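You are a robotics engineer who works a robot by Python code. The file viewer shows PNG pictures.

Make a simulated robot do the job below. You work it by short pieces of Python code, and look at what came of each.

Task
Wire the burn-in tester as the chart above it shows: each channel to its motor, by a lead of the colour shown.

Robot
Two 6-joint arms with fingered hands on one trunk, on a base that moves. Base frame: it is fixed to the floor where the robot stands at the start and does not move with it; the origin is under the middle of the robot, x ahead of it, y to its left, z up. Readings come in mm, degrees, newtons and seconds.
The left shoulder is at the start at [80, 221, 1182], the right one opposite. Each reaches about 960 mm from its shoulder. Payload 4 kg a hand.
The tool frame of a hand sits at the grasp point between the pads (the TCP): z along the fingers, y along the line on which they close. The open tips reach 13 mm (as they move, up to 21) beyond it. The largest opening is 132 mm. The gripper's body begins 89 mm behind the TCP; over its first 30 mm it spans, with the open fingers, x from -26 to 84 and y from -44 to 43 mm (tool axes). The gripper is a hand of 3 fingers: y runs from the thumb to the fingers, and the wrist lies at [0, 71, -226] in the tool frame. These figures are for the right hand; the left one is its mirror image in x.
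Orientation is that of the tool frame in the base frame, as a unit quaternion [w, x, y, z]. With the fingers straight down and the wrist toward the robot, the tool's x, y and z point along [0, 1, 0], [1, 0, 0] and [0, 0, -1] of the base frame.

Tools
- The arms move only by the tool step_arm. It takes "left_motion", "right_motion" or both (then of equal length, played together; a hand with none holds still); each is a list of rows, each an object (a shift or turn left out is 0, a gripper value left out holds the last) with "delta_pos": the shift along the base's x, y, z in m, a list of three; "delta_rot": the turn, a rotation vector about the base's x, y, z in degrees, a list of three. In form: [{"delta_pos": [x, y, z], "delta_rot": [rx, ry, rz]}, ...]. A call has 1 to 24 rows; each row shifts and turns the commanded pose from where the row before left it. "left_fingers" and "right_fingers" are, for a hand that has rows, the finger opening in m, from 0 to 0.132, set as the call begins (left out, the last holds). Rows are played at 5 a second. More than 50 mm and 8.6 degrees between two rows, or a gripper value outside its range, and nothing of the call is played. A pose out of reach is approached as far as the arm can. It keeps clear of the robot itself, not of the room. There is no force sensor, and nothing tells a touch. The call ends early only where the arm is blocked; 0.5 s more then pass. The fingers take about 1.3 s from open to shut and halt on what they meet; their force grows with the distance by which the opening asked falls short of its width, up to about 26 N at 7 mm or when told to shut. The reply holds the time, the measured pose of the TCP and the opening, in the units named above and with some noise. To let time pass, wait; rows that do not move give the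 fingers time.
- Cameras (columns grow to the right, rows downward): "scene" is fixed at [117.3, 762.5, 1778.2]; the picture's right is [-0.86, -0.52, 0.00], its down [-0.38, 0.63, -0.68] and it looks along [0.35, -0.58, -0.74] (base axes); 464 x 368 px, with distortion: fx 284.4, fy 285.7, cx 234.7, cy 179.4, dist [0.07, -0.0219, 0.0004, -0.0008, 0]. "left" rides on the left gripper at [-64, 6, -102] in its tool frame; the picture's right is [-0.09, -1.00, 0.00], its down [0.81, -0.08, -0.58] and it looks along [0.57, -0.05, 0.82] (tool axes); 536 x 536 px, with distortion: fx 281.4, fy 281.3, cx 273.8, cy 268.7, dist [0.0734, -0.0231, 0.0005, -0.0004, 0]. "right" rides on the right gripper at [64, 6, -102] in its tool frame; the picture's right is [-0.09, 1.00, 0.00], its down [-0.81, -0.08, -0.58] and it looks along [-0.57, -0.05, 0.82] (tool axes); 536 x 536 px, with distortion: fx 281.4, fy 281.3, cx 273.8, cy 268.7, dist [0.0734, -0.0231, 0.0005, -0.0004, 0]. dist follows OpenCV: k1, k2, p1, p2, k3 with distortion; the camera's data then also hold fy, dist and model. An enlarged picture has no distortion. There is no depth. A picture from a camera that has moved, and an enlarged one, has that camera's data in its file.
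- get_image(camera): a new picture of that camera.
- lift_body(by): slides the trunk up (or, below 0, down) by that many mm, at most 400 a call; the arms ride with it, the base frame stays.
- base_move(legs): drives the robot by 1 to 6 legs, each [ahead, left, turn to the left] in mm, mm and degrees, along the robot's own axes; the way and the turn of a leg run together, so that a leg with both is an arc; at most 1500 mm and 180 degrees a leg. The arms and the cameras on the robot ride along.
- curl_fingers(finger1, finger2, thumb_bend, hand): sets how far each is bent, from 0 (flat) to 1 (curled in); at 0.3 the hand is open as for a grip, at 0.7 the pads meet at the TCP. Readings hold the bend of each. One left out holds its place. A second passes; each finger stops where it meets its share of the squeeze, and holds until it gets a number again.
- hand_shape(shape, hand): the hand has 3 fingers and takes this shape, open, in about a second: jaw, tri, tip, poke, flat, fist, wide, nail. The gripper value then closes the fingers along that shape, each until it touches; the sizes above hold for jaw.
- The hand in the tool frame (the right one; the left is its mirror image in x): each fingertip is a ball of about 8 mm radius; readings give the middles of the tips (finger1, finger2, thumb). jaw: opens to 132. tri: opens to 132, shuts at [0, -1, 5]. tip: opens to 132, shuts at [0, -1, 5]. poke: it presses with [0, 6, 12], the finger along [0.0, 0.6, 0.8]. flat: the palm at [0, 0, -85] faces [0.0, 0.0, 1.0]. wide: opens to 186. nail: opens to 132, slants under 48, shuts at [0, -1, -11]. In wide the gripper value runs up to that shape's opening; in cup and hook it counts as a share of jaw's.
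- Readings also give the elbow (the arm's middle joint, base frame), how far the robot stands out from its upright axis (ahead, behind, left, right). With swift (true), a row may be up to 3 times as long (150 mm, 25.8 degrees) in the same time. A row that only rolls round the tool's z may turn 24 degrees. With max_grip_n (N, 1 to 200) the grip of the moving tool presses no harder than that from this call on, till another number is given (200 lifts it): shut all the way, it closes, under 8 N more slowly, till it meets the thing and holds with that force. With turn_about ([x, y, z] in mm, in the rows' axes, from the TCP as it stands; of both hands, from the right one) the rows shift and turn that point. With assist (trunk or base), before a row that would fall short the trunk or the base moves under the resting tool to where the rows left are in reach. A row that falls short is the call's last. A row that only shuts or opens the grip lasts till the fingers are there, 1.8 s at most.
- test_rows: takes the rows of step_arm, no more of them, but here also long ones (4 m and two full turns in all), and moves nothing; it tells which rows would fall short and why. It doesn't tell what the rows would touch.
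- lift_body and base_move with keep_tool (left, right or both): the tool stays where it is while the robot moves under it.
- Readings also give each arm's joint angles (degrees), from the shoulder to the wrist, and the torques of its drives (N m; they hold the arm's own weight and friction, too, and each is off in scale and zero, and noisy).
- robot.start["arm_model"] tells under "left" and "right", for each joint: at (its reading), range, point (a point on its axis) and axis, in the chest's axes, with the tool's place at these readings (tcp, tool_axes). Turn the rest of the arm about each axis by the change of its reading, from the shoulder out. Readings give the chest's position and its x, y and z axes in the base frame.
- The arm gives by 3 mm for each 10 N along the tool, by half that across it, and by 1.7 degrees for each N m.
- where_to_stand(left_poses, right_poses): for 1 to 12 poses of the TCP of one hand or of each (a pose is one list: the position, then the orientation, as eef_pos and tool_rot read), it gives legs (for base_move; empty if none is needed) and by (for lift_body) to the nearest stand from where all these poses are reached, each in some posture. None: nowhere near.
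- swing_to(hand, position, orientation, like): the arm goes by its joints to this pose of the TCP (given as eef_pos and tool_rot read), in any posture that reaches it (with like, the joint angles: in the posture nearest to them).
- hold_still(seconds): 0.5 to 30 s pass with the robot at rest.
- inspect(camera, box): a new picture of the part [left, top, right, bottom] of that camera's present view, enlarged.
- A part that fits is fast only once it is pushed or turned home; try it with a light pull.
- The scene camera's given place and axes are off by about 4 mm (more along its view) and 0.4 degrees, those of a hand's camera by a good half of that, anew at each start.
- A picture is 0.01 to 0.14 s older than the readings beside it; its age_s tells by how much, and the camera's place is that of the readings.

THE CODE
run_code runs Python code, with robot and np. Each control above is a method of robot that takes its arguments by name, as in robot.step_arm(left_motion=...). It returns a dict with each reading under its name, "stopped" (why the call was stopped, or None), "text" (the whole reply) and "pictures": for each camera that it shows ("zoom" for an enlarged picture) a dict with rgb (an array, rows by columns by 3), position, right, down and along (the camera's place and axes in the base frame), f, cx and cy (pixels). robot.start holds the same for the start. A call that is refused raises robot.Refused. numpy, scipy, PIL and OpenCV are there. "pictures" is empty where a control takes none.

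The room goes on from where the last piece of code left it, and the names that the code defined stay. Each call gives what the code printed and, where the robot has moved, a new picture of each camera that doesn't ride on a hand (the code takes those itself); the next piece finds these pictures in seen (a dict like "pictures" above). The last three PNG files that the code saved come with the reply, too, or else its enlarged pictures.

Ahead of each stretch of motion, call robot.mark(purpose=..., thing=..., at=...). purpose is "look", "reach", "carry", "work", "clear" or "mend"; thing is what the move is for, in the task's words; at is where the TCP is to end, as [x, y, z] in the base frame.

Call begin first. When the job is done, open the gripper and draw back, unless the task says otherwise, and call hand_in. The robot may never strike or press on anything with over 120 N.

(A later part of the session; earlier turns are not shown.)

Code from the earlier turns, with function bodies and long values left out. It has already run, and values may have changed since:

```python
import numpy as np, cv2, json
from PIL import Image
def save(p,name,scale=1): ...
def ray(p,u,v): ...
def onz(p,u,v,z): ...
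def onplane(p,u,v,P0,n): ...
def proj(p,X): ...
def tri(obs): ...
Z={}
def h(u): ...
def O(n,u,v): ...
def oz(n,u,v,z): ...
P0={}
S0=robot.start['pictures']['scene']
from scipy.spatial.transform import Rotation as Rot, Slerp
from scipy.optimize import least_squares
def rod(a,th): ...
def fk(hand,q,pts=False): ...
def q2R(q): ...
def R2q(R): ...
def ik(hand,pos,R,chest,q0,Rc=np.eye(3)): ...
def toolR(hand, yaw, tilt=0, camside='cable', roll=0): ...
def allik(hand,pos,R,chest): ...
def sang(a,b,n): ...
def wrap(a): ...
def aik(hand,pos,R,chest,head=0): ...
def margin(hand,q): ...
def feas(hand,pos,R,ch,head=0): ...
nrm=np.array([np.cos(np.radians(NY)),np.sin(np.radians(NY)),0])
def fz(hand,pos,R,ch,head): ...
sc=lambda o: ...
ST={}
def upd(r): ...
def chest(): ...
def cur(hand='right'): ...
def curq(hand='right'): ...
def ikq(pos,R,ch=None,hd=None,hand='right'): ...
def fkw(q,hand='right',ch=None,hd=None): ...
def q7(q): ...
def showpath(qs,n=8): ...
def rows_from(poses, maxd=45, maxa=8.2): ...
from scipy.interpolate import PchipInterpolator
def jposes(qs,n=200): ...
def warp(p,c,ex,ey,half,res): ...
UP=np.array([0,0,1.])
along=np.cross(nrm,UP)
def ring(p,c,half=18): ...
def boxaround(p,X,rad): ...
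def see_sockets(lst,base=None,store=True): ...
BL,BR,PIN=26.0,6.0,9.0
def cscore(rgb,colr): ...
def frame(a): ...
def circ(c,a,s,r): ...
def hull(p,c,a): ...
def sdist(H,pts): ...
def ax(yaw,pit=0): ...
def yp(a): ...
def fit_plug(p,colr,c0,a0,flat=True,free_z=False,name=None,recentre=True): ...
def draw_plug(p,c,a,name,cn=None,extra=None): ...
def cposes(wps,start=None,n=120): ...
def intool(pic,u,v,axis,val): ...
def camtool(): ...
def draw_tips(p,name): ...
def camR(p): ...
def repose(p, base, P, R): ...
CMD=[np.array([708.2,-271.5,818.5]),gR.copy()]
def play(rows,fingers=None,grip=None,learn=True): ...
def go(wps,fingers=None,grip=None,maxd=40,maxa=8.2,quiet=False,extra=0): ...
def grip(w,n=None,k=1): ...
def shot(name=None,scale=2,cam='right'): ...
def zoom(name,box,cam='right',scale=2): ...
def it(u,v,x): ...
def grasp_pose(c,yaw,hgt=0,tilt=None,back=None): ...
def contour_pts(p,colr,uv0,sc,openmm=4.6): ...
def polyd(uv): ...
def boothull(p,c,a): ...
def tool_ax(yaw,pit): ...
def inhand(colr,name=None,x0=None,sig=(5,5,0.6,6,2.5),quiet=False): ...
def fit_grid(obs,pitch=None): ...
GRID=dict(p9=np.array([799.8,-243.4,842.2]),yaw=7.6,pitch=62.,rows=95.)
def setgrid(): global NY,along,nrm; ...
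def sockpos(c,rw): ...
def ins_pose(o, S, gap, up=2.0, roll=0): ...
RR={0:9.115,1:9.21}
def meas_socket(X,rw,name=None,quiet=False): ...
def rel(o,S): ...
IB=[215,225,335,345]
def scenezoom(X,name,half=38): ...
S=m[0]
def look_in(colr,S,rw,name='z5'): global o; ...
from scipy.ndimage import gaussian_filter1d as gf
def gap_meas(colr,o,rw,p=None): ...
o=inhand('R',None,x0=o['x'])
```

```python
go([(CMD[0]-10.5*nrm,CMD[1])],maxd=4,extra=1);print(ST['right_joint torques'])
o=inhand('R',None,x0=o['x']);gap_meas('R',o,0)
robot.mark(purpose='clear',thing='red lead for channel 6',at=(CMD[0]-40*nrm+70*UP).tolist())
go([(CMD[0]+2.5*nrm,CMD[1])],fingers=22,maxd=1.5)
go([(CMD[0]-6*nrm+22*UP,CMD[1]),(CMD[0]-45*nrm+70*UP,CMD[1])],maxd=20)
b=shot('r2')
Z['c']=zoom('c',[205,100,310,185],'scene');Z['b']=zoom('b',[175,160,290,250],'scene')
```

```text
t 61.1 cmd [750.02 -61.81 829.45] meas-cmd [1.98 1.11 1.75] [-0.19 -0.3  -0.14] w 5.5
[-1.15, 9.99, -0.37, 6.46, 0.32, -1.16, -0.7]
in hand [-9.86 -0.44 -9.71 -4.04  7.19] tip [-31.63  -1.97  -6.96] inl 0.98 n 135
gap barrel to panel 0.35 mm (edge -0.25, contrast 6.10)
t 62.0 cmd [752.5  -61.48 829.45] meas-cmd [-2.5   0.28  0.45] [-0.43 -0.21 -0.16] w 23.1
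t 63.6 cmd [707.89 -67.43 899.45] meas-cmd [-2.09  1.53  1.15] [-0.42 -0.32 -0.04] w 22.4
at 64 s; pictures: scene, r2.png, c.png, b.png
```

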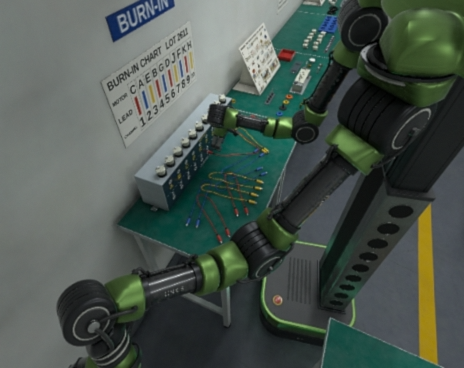

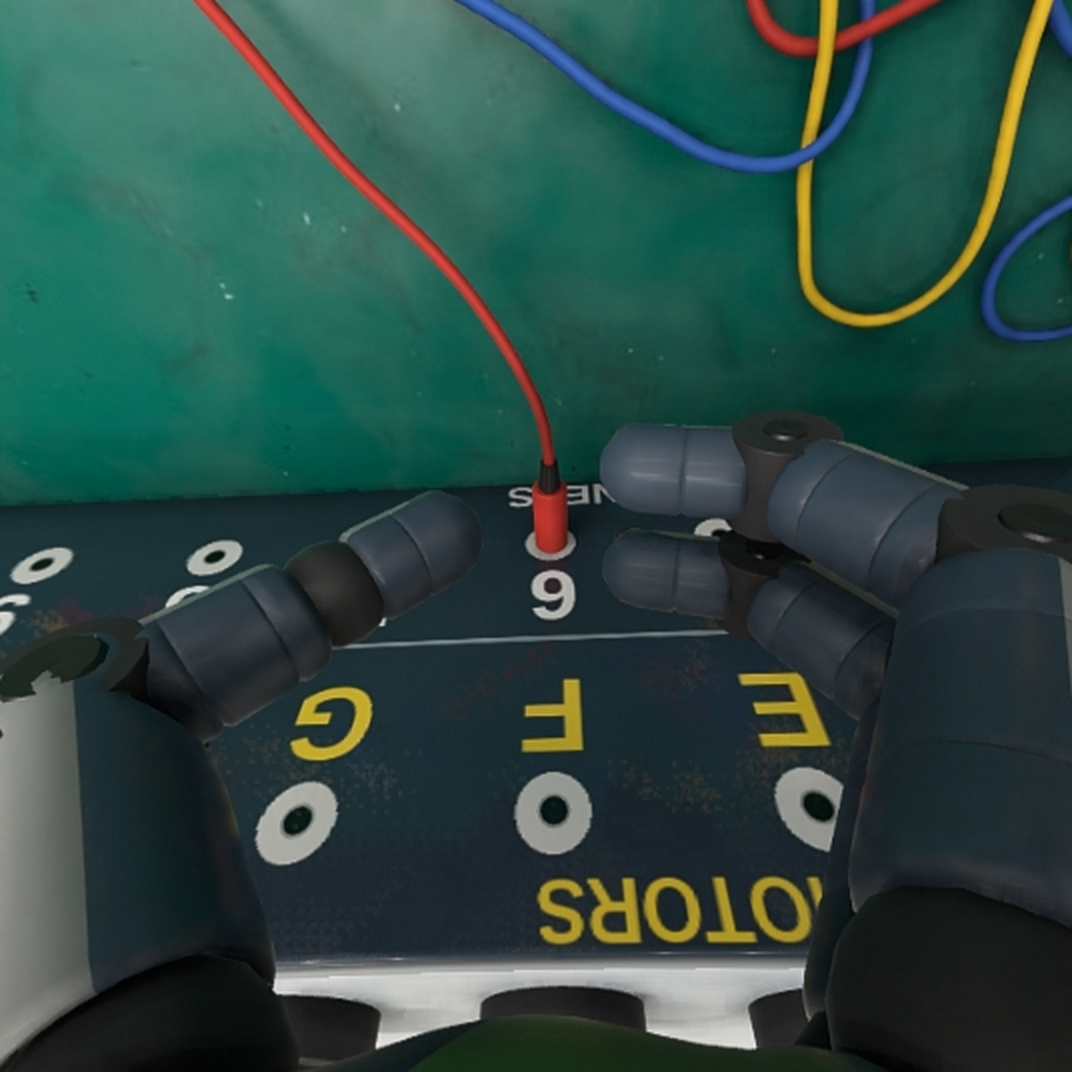

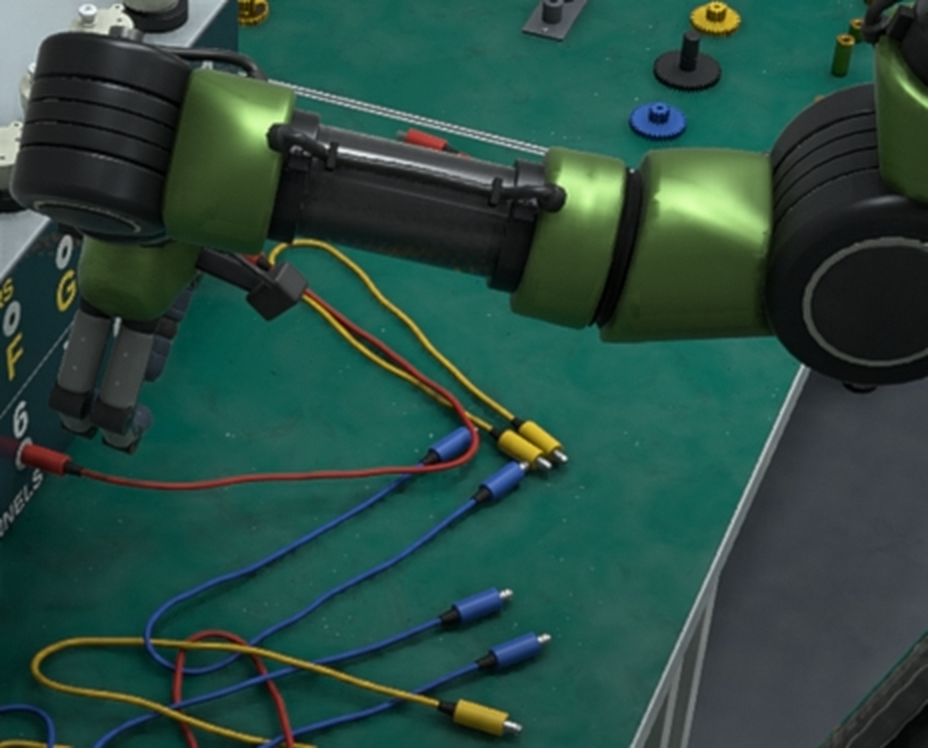

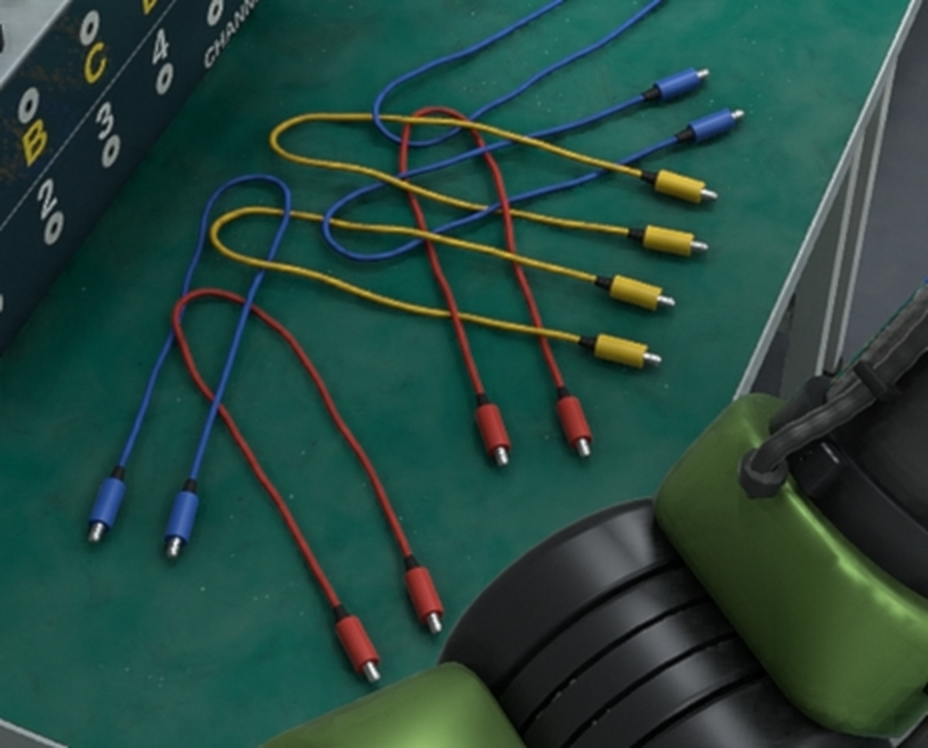

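```python
obs=[(('d',408,367),(1,1)),(('d',503,248),(2,1)),(('d',590,137),(3,1)),(('d',672,33),(4,1)),(('e',290,567),(5,1)),(('e',362,474),(6,1)),(('e',431,386),(7,1)),(('e',497,303),(8,1)),(('e',558,225),(9,1)),(('e',617,150),(10,1)),(('d',451,540),(1,0)),(('d',539,423),(2,0)),(('d',621,313),(3,0)),(('d',697,209),(4,0)),(('d',769,112),(5,0)),(('e',378,651),(6,0)),(('e',444,563),(7,0)),(('e',505,479),(8,0)),(('e',564,400),(9,0)),(('e',620,326),(10,0))]
b=shot();mm=see_sockets([(5,1),(6,1),(7,1),(8,0),(9,0)],b,store=False)
GRID['p9']=np.array([798.8,-243.9,841.4])
rays=[(ray(*O(*q))[1],sockpos(*k)) for q,k in obs]
SC0=np.array(S0['position'],float)
for k,X in (('R3a',[717.3,-270.2,805.5]),('R3b',[734.3,-305.8,805.5])):
    d=P0[k]['c']-SC0;rays.append((d/np.linalg.norm(d),np.array(X)))
def f(x):
    Rr=Rot.from_rotvec(np.radians(x[3:6])).as_matrix();o_=SC0+x[:3];r=[]
    for d,X in rays:
        d=Rr@d;v=X-o_;r+=list((v-d*(v@d))/0.5)
    return np.r_[r,x[:3]/4,x[3:6]/0.4]
s=least_squares(f,np.zeros(6));print(s.x,np.abs(s.fun[:-6]).max()*.5)
SDP=s.x[:3];SDR=Rot.from_rotvec(np.radians(s.x[3:6])).as_matrix()
def fixscene(p):
    q=dict(p);q['position']=SC0+SDP;q['right'],q['down'],q['along']=(SDR@camR(p)).T;return q
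S0=fixscene(robot.start['pictures']['scene'])
for k in P0:
    d=SDR@(P0[k]['c']-SC0);P0[k]['c2']=SC0+SDP+d*(805.5-SC0[2]-SDP[2])/d[2];print(k,P0[k]['c2'],end='; ')
def zoom(name,box,cam='right',scale=2):
    if cam=='right': b=robot.get_image(camera=cam)['pictures'][cam]
    p=robot.inspect(camera=cam,box=[int(round(x)) for x in box])['pictures']['zoom']
    if cam=='right': p=repose(p,b,*CMD)
    if cam=='scene': p=fixscene(p)
    if name: save(p,name+'.png',scale);Z[name]=p
    return p
def topview(name,x0=400,x1=820,y0=-500,y1=360,res=0.6):
    # mosaic of enlarged scene pictures, rectified to the bench; ahead is up, left is left
    nx=int((y1-y0)/res);ny=int((x1-x0)/res)
    X=np.zeros((ny,nx,3));X[...,0]=(x1-np.arange(ny)*res)[:,None];X[...,1]=(y1-np.arange(nx)*res)[None,:];X[...,2]=804
    Xf=X.reshape(-1,3);uv=proj(S0,Xf);out=np.zeros((ny*nx,3),np.uint8);best=np.full(ny*nx,1e9)
    for u in np.arange(uv[:,0].min()+32,uv[:,0].max()+32,64):
        for v in np.arange(uv[:,1].min()+25,uv[:,1].max()+25,50):
            dd=np.maximum(np.abs(uv[:,0]-u)/32,np.abs(uv[:,1]-v)/25);sel=(dd<1.05)&(dd<best)
            if sel.sum()<50: continue
            p=zoom(None,[u-39,v-31,u+39,v+31],'scene');w=proj(p,Xf[sel]).astype(np.float32)
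            n_=len(w);pad=(-n_)%1000;w=np.vstack([w,np.zeros((pad,2),np.float32)]).reshape(-1,1000,2)
            out[sel]=cv2.remap(p['rgb'],w[...,0],w[...,1],cv2.INTER_CUBIC).reshape(-1,3)[:n_];best[sel]=dd[sel]
    im=out.reshape(ny,nx,3).copy();raw=im.copy()
    for x in range(int(np.ceil(x0/50))*50,x1,50):
        v=int((x1-x)/res);cv2.line(im,(0,v),(10,v),(255,255,255),1);cv2.putText(im,str(x),(12,v+4),0,0.4,(255,255,255),1,cv2.LINE_AA)
    for y in range(int(np.ceil(y0/50))*50,y1,50):
        u=int((y1-y)/res);cv2.line(im,(u,ny-10),(u,ny),(255,255,255),1);cv2.putText(im,str(y),(u-14,ny-13),0,0.4,(255,255,255),1,cv2.LINE_AA)
    Image.fromarray(im).save(name+'.png');TV.update(x1=x1,y1=y1,res=res,im=raw)
TV={}
def tv(u,v): return np.array([TV['x1']-v*TV['res'],TV['y1']-u*TV['res'],805.5])
topview('top',res=0.55)
```

```text
socket 5 1 off along 0.57 up -1.57  r 9.35 n 374
socket 6 1 off along 1.28 up -1.76  r 9.29 n 567
socket 7 1 off along 1.63 up -1.98  r 9.26 n 558
socket 8 0 off along 1.55 up -3.10  r 9.17 n 555
socket 9 0 off along 1.53 up -3.08  r 9.14 n 552
[ 0.29  2.98 -0.47  0.01 -0.25  0.06] 1.04356495653019
B1a [626.66 296.59 805.5 ]; B1b [588.89 283.97 805.5 ]; R1a [474.23 298.58 805.5 ]; R1b [461.3  258.48 805.5 ]; R2a [483.9 155.3 805.5]; R2b [449.43 129.15 805.5 ]; Y1a [450.2   77.12 805.5 ]; Y1b [462.57  37.6  805.5 ]; Y2a [464.96  -4.61 805.5 ]; Y2b [478.46 -43.53 805.5 ]; B2a [485.57 -96.8  805.5 ]; B2b [ 518.96 -116.13  805.5 ]; B3a [ 552.19 -211.61  805.5 ]; B3b [ 590.11 -225.61  805.5 ]; Y3a [ 546.74 -266.59  805.5 ]; Y3b [ 529.89 -307.68  805.5 ]; R3a [ 716.59 -271.48  805.5 ]; R3b [ 733.53 -307.28  805.5 ]; R4a [ 745.89 -435.21  805.5 ]; R4b [ 745.86 -475.29  805.5 ];
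at 64 s; pictures: top.png
```

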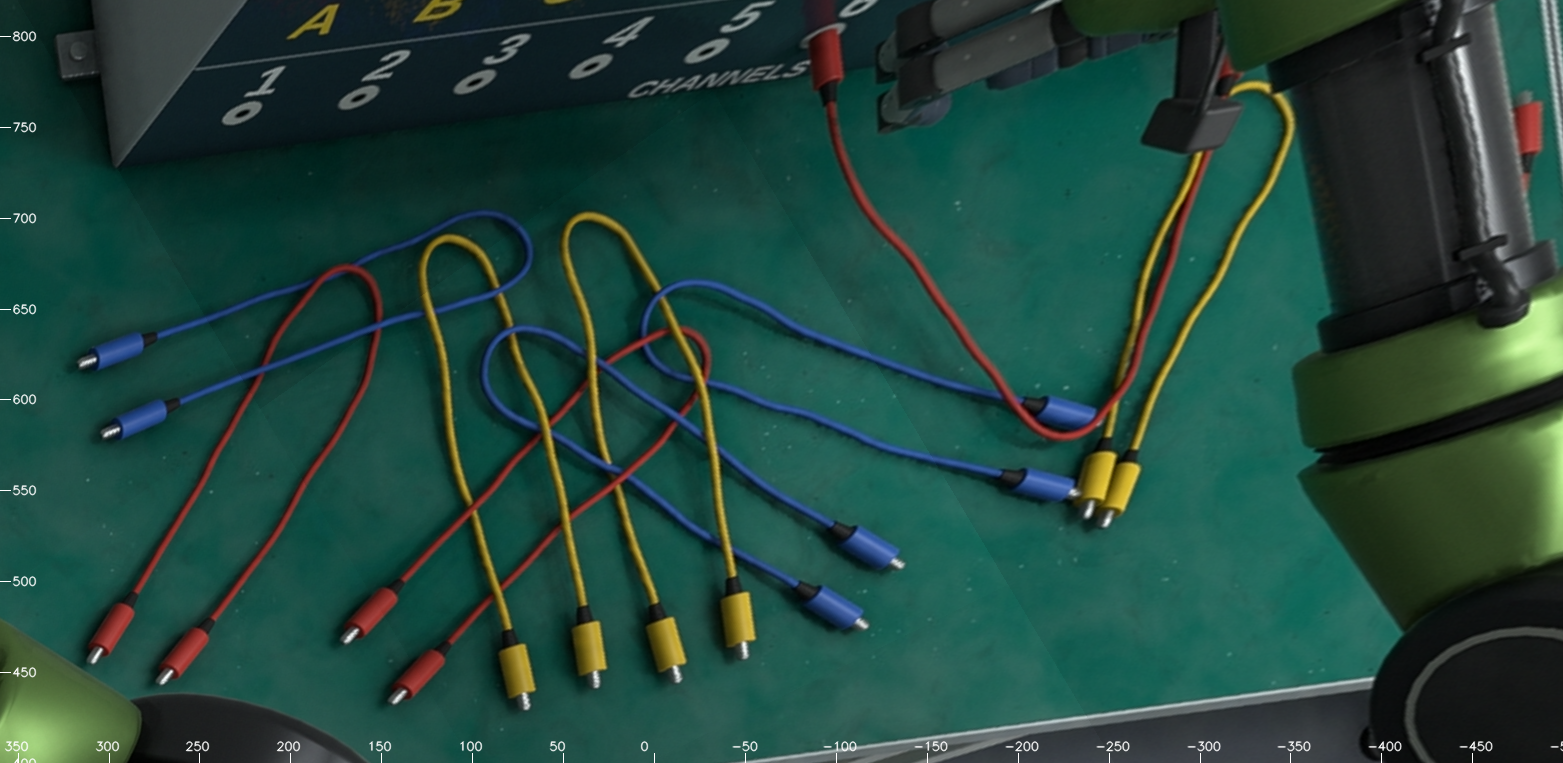

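```python
zoom('z1',[360,0,460,100]);
topview('top2',x0=480,x1=730,y0=-110,y1=240,res=0.25)
```

```text
at 64 s; pictures: z1.png, top2.png
```

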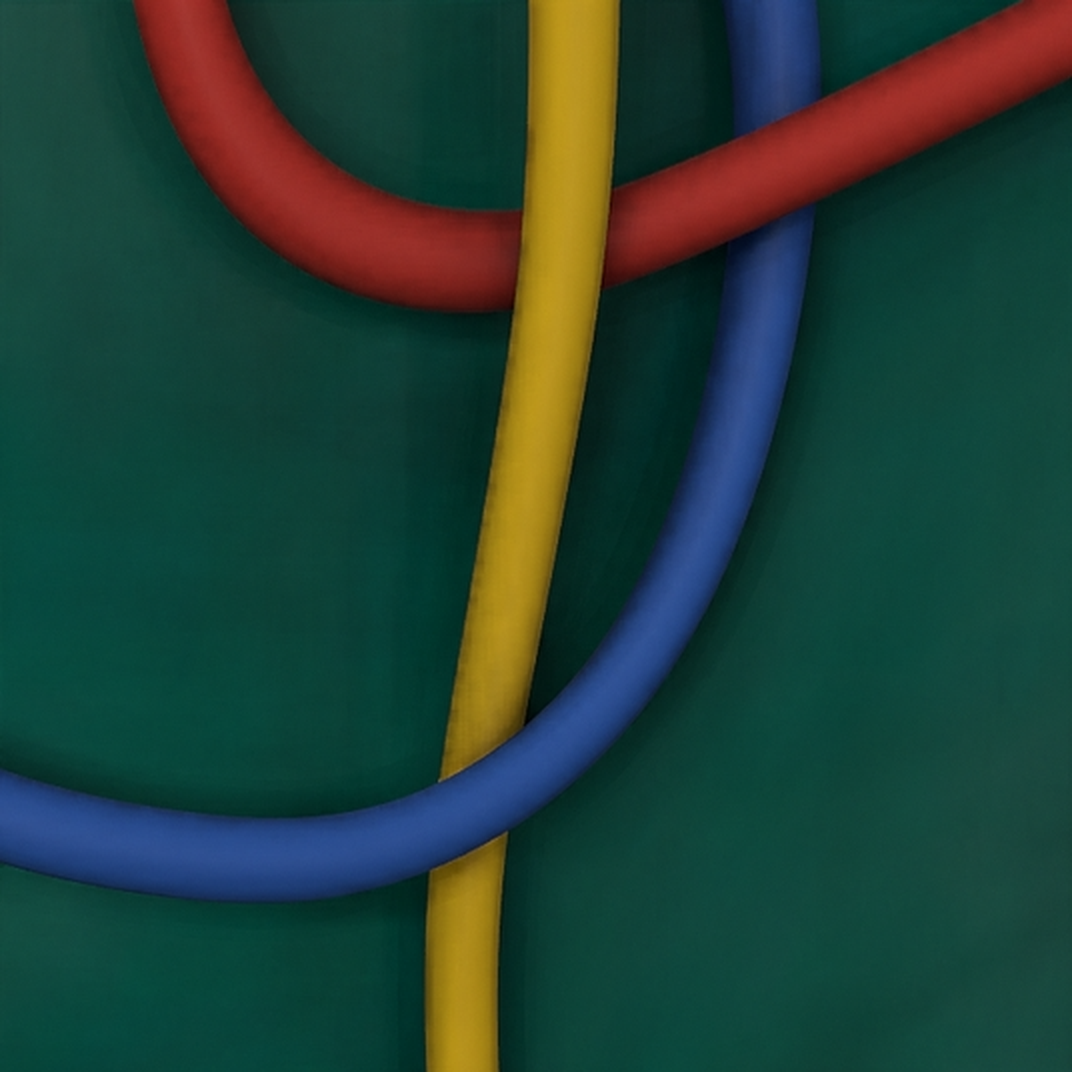

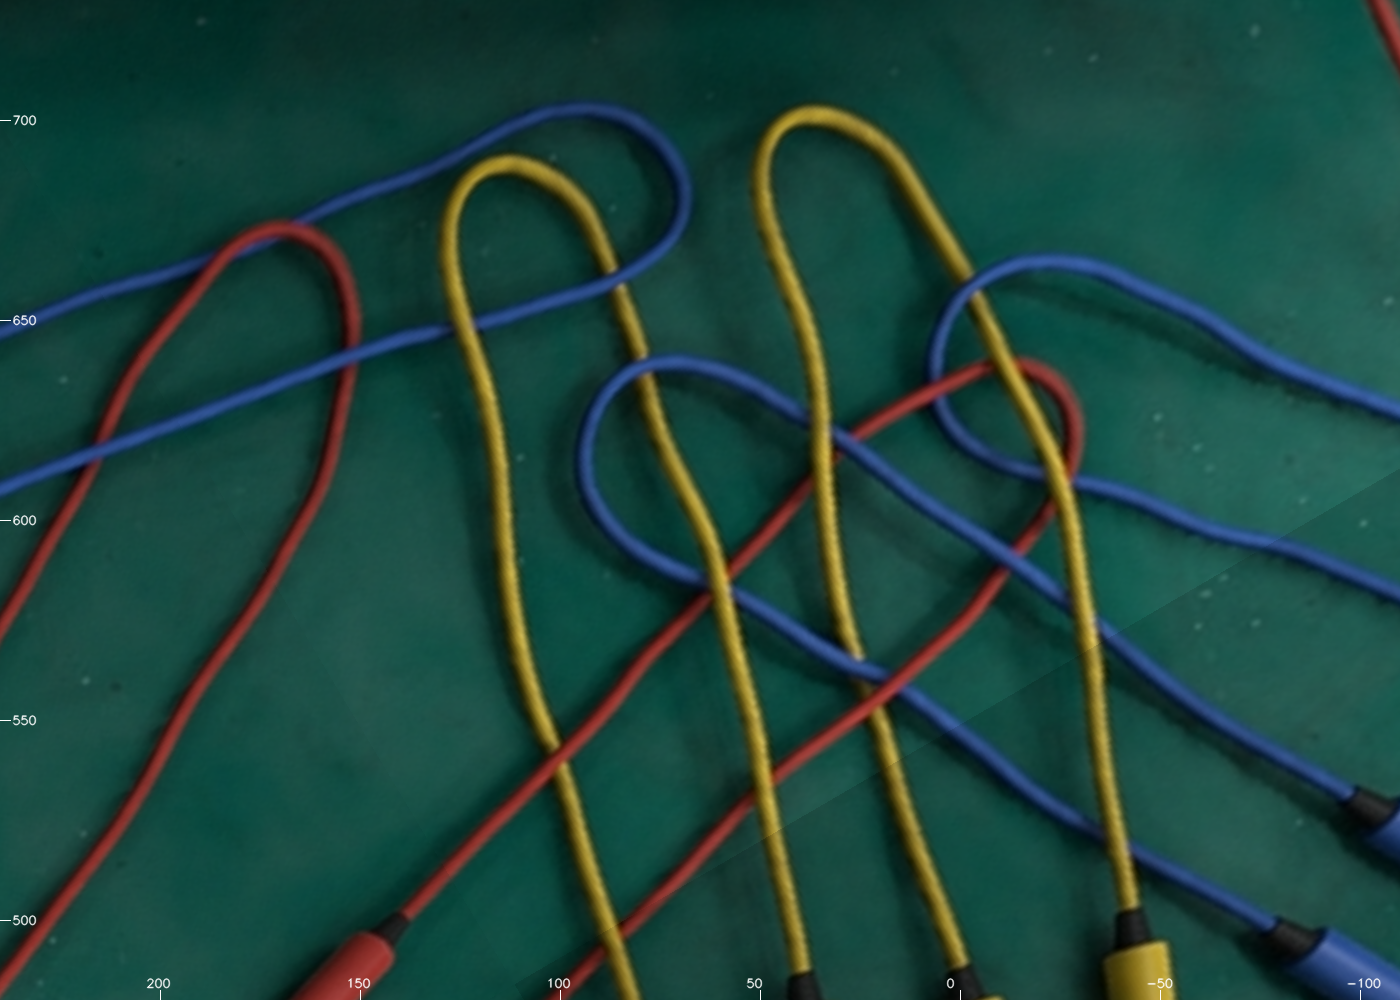

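```python
def cable_arc(p,c,a): return polyd(proj(p,np.vstack([circ(c,a,-BL/2-10,1.8),circ(c,a,-BL/2-14,1.8)])))
def hull_r(p,c,a,r):
    X=np.vstack([circ(c,a,BL/2,r),circ(c,a,-BL/2+.8,r),circ(c,a,-BL/2,r-.85)]);return polyd(proj(p,X))
def fit_lying(colr,c0,yaw0,name=None,zsig=3.,quiet=False,rad=32):
    b=shot();p=zoom(None,boxaround(b,c0,rad));c0=np.array(c0,float)
    o1=fit_plug(p,colr,c0,ax(yaw0))
    if o1 is None: return None
    c1=o1['c'];y1=yp(o1['a'])[0];sc=np.linalg.norm(c1-p['position'])/p['f']
    cn=contour_pts(p,colr,proj(p,c1)[0],sc);v=c1-p['position'];v/=abs(v[2])
    un=lambda x:(c1+[x[0],x[1],0]-v*x[2],ax(y1+x[3]))
    def f(x):
        c,a=un(x);d1=(sdist(hull_r(p,c,a,5.95+x[4]),cn)+0.7)*sc;d2=(sdist(boothull(p,c,a),cn)-0.5)*sc
        return np.where(np.abs(d1)<np.abs(d2),d1,d2)
    x=np.zeros(5)
    for cs in (0.8,0.3,0.15):
        g=lambda y:np.r_[(lambda d:np.sign(d)*cs*np.sqrt(np.arctan((d/cs)**2)))(f(y-100))/0.5,(y-100)/np.array([10,10,zsig,20,.2])]
        x=least_squares(g,x+100,diff_step=1e-4).x-100
    c,a=un(x);d=f(x);inl=np.abs(d)<0.25
    ct=CMD[1].T@(c-CMD[0]);o=dict(c=c,a=a,yaw=yp(a)[0],inl=inl.mean(),ct=ct,p=p)
    if not quiet: print('lying',c,'yaw %.1f dr %.2f inl %.2f n %d'%(o['yaw'],x[4],inl.mean(),inl.sum()),'in tool',ct)
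    if name: draw_plug(p,c,a,name,cn)
    return o
HANDPTS=np.array([[12,19,-3],[-12,19,-3],[0,-19,-3],[22,45,-12],[-22,45,-12],[0,-45,-18],[25,68,-50],[-25,68,-50],[12,-72,-50],[-12,-72,-50],[84,-10,-92],[84,22,-92],[-36,0,-115],[-28,45,-90],[-28,-45,-90],[-50,71,-226],[50,71,-226],[0,125,-226],[-30,0,-6]],float)
def clearance(poses):
    m=1e9;zt=1e9
    for p,R in poses:
        X=p+HANDPTS@R.T;d=(X-GRID['p9'])@nrm;s=(X-GRID['p9'])@along
        dx=np.maximum(-d,0);dz=np.maximum(X[:,2]-np.where(d>8,1020,967),0);ds=np.maximum(np.maximum(s-110,-548-s),0)
        dist=np.sqrt(dx**2+dz**2+ds**2);dist=np.minimum(dist,135-d);m=min(m,dist.min());zt=min(zt,X[:,2].min())
    return m,zt
Q6=-107.
def limit_pose(p,R,ch,hd):
    q=ikq(p,R,ch,hd)
    if q is None: return None
    if q[4]>=Q6: return p,R,q
    for it in range(12):
        q=ikq(p,R,ch,hd)
        if q is None: return None
        if abs(q[4]-Q6)<0.05: break
        q2=q.copy();q2[4]=Q6;R=fkw(q2,ch=ch,hd=hd)[1]
    return p,R,q
def yaw_of(R): return np.degrees(np.arctan2(-R[1,0],-R[0,0]))
def plan(wps,turn=None,tspan=(0.08,0.88),n=90,start=None,ch=None,hd=None):
    # wps: positions (last with orientation); the turn about z runs over tspan of the way
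    p0,R0=start or CMD;pe,Re=wps[-1];W=np.array([p0]+[np.array(w,float) for w in wps[:-1]]+[pe])
    if ch is None: ch,hd=chest()
    d=np.r_[0,np.cumsum(np.maximum(np.linalg.norm(np.diff(W,axis=0),axis=1),1e-3))];t=np.linspace(0,1,n)
    P=PchipInterpolator(d/d[-1],W)(t) if len(W)>2 else np.linspace(p0,pe,n)
    dy=wrap(yaw_of(Re)-yaw_of(R0));best=None
    for dyy in ([turn] if turn is not None else [dy,dy-360*np.sign(dy)]):
        if turn is not None: dyy=dy+360*round((turn-dy)/360)
        Rz=lambda a:rod(UP,np.radians(a));sl=Slerp([0,1],Rot.from_matrix([R0,Rz(-dyy)@Re]))
        u=np.clip((t-tspan[0])/(tspan[1]-tspan[0]),0,1);u=0.5*u+0.5*u*u*(3-2*u)
        L=[limit_pose(P[i],Rz(dyy*u[i])@sl(u[i]).as_matrix(),ch,hd) for i in range(n)]
        if any(l is None for l in L): info='out of reach at %d'%[l is None for l in L].index(True);continue
        Q=np.array([l[2] for l in L]);mg=min(margin('right',q) for q in Q);jump=np.abs(np.diff(Q,axis=0)).max()
        info='margin %.0f jump %.0f'%(mg,jump)
        if mg>2 and jump<40:
            best=[(l[0],l[1]) for l in L];endfix=np.degrees(Rot.from_matrix(best[-1][1]@Re.T).magnitude())
            tl=max(np.degrees(np.arccos(-l[1][2,2])) for l in L)
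            print('plan: turn %.0f, %s, most lean %.0f, end off %.1f, clearance %.0f, lowest %.0f'%(dyy,info,tl,endfix,*clearance(best)),Q[-1].round(0));return best
    print('no plan:',info);return None
def run(poses,fingers=None,grip=None,maxd=42,maxa=8.3,extra=0):
    poses=[tuple(CMD)]+list(poses)
    rows=rows_from(poses,maxd,maxa)
    if len(rows)+extra>24:
        k=int(np.ceil((len(rows)+extra)/24));cuts=np.linspace(0,len(rows),k+1).astype(int);parts=[rows[a:b] for a,b in zip(cuts[:-1],cuts[1:])]
    else: parts=[rows]
    parts[-1]=parts[-1]+[{'delta_pos':[0,0,0]}]*extra
    for i,pt in enumerate(parts):
        r=play(pt,fingers if i==0 else None,grip if i==0 else None)
        if r['stopped']: break
    p,R=cur();print('t %.1f rows %d cmd'%(r['time'],len(rows)),CMD[0],'meas-cmd',p-CMD[0],np.degrees(Rot.from_matrix(R@CMD[1].T).as_rotvec()),'w',ST['right_gripper_width'],curq().round(0))
    return r
def grasp_pose(c,yaw,hgt=0,tilt=5.,back=8.):
    # plug axis at tool z -7.8 under the thumb when hgt is 0
    R=toolR('right',yaw,tilt);M=np.array(c,float)+UP*hgt-back*ax(yaw)
    return M-R@np.array([0,-0.3,-8.3]),R
c=P0['Y2b']['c2'];gp,gR=grasp_pose(c,-169,20)
ps=plan([[600,-60,905],gp+[0,0,35],(gp,gR)],tspan=(0.03,0.85))
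rows=rows_from([tuple(CMD)]+ps);print(len(rows));print(robot.test_rows(right_motion=rows_from([tuple(CMD)]+ps,80,14))['text'])
```

```text
plan: turn -179, margin 8 jump 4, most lean 35, end off 0.0, clearance 38, lowest 819 [  5. -18. 104.  40. -88.  94.]
26
every row is in reach
right fingertips at the last pose, as now bent (base frame): [[501.0, -58.0, 828.0], [478.0, -63.0, 830.0], [482.0, -22.0, 830.0]]
at 64 s; pictures: scene
```

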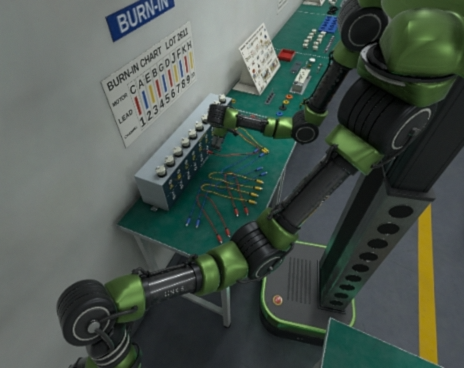

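```python
robot.mark(purpose='reach',thing='yellow lead for channel 7',at=gp.tolist())
run(ps,fingers=20,grip=200)
L=fit_lying('Y',c,-169,'z4');shot('r2')
def meas_err():
    b=robot.get_image(camera='right')['pictures']['right'];p,R=cur()
    e1=p-CMD[0];e2=b['position']-R@np.array([64,6,-102.])-CMD[0];return (e1+e2)/2
print(meas_err(),ST['right_joint torques'])
```

```text
t 69.8 rows 26 cmd [485.66 -42.43 817.23] meas-cmd [-2.46  0.33  1.27] [0.09 0.65 0.37] w 20.4 [  5. -18. 105.  41. -89.  95.]
lying [479.75 -43.32 804.57] yaw -169.9 dr 0.32 inl 0.87 n 232 in tool [-4.84 -0.25 13.14]
[-2.65  0.74  0.96] [-0.01, 1.72, 0.26, 7.81, 0.55, -0.04, -0.2]
at 70 s; pictures: scene, z4.png, r2.png
```

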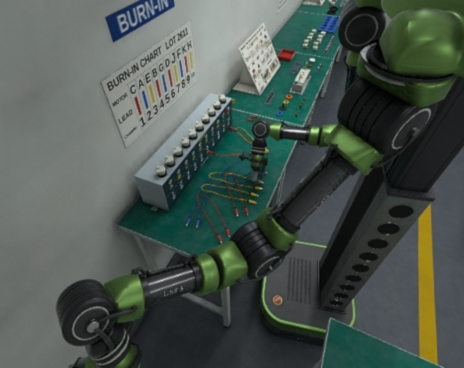

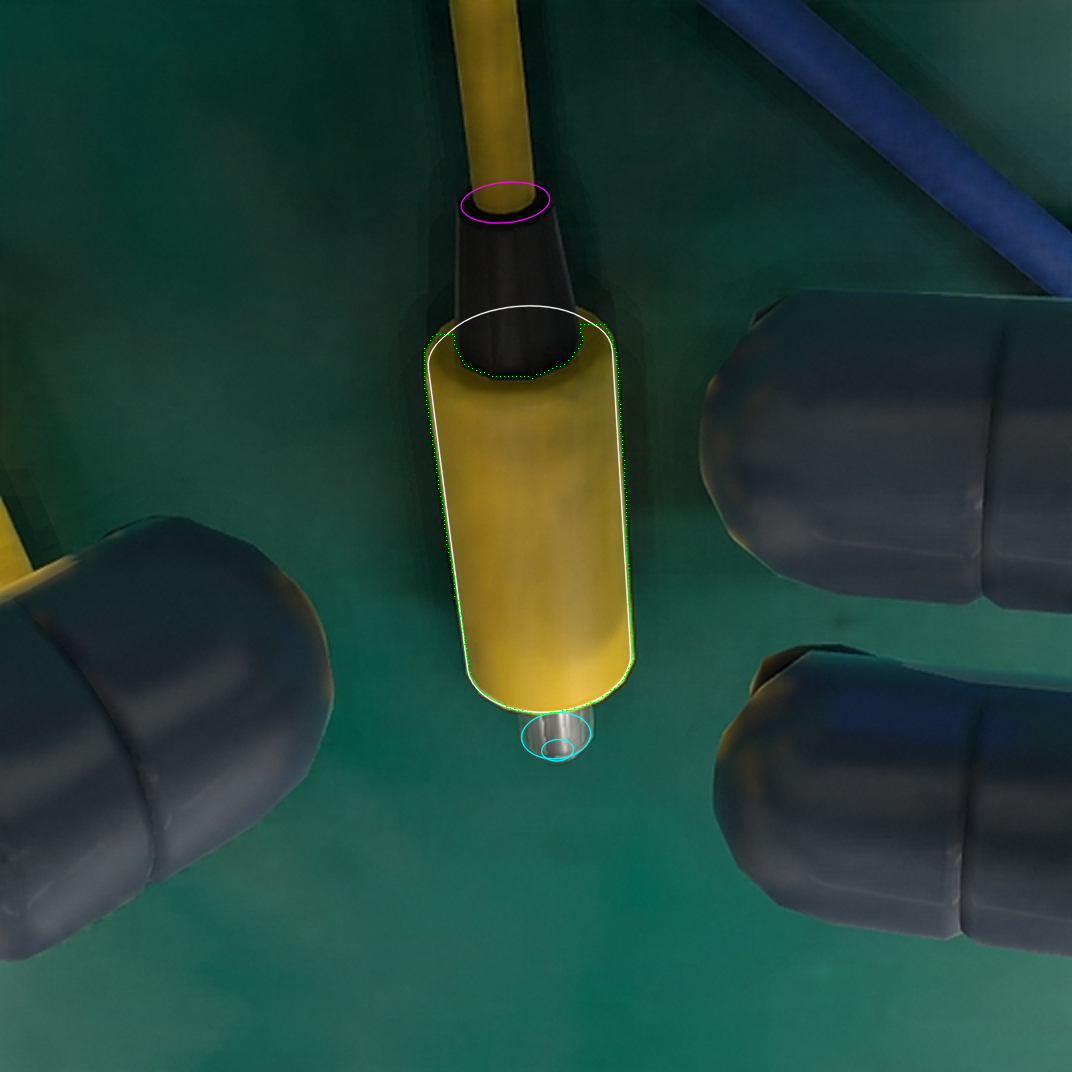

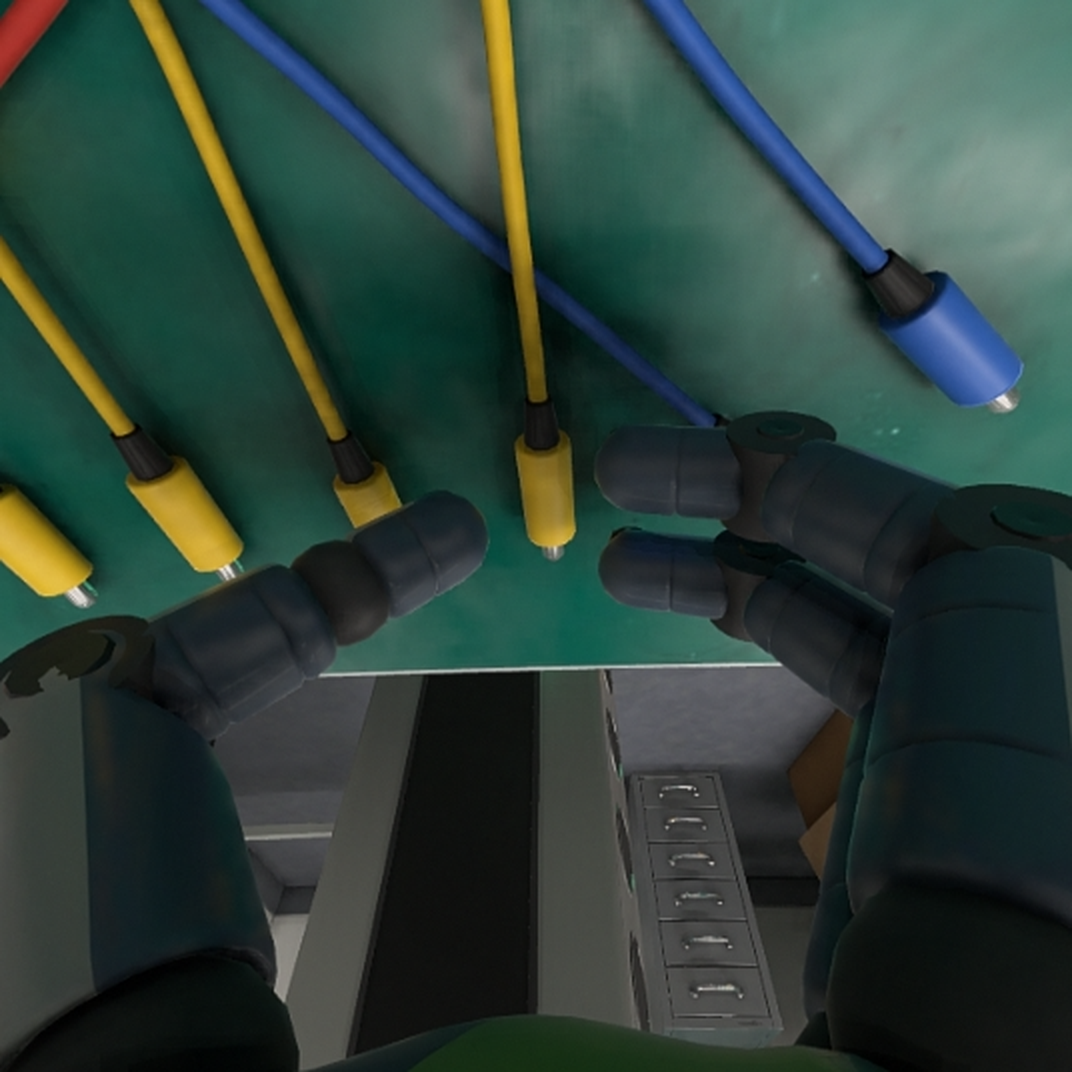

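```python
gp,gR=grasp_pose(L['c'],L['yaw'],-0.3)
tq0=ST['right_joint torques'][3]
go([(gp,gR)],maxd=8);print(tq0,ST['right_joint torques'],ST['right_fingertips'],meas_err())
L2=fit_lying('Y',L['c'],L['yaw'],'z4',rad=28);shot('r2');
```

```text
t 70.9 cmd [486.97 -42.34 796.  ] meas-cmd [-1.07  0.84  2.6 ] [0.21 0.08 0.2 ] w 20.5
7.81 [-0.07, 1.01, -0.71, 5.83, 0.19, 0.17, -0.24] [[13.0, 19.1, -10.8], [-12.0, 18.1, -11.5], [0.4, -19.1, -11.1]] [-1.06  1.36  2.93]
lying [478.53 -43.92 802.86] yaw -169.7 dr 0.29 inl 0.90 n 265 in tool [-9.15  0.07 -6.08]
at 71 s; pictures: scene, z4.png, r2.png
```

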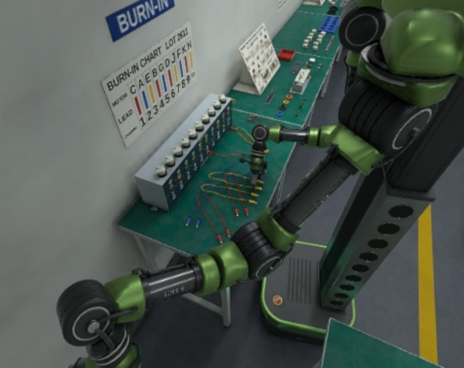

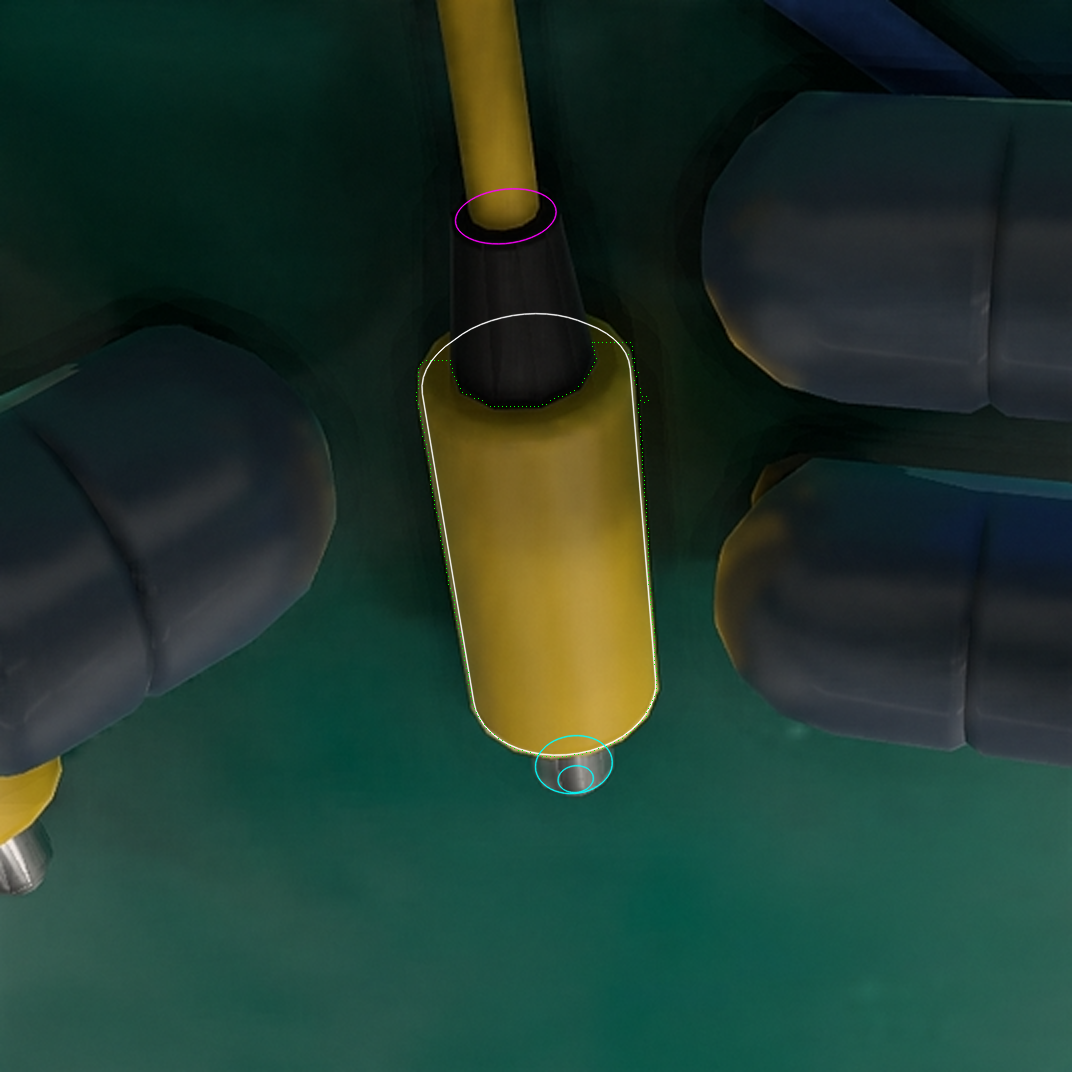

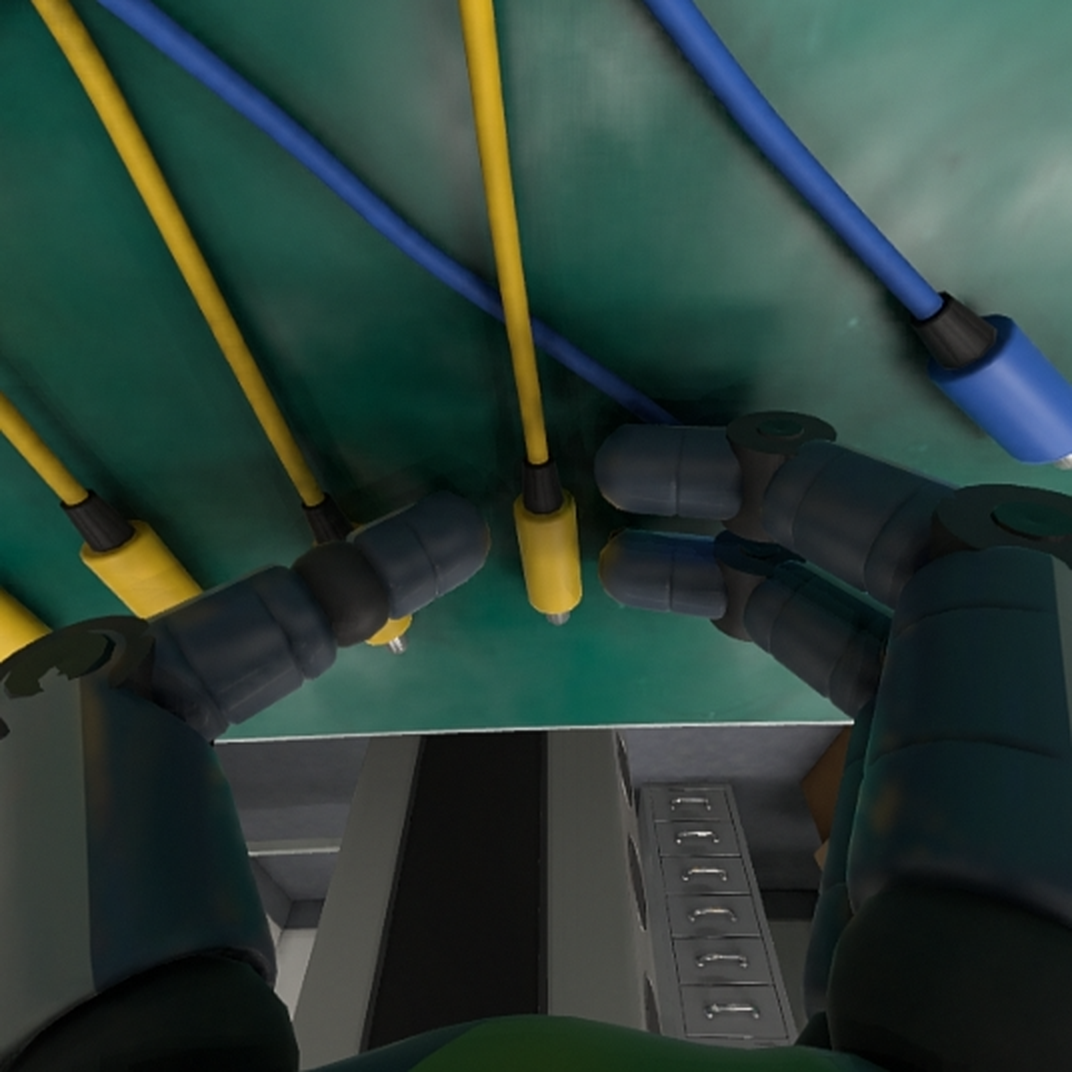

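```python
grip(0,10);print(ST['right_joint torques'])
o=inhand('Y','z3')
robot.mark(purpose='carry',thing='yellow lead for channel 7',at=(CMD[0]+20*UP).tolist())
go([(CMD[0]+[0,0,20],CMD[1])],maxd=7);print(ST['right_fingertips'])
o=inhand('Y','z4',x0=o['x']);
```

```text
t 72.1 w 5.9 [[12.1, 11.7, -11.4], [-12.1, 9.8, -11.1], [-0.2, -11.2, -13.5]] meas-cmd [-1.47  1.54  2.  ]
[-0.54, 1.19, 0.15, 5.89, 0.44, 0.01, -0.24]
in hand [-8.37 -1.45 -7.46 -6.88  3.79] tip [-30.16  -4.08  -6.01] inl 0.90 n 109
t 73.3 cmd [486.97 -42.34 816.  ] meas-cmd [-1.87  0.14  0.8 ] [0.21 0.08 0.2 ] w 5.4
[[12.1, 11.7, -11.4], [-11.3, 10.0, -9.8], [-0.2, -11.2, -13.5]]
in hand [-8.08 -1.22 -7.55 -6.89  4.72] tip [-29.85  -3.85  -5.74] inl 0.90 n 122
at 73 s; pictures: scene, z3.png, z4.png
```

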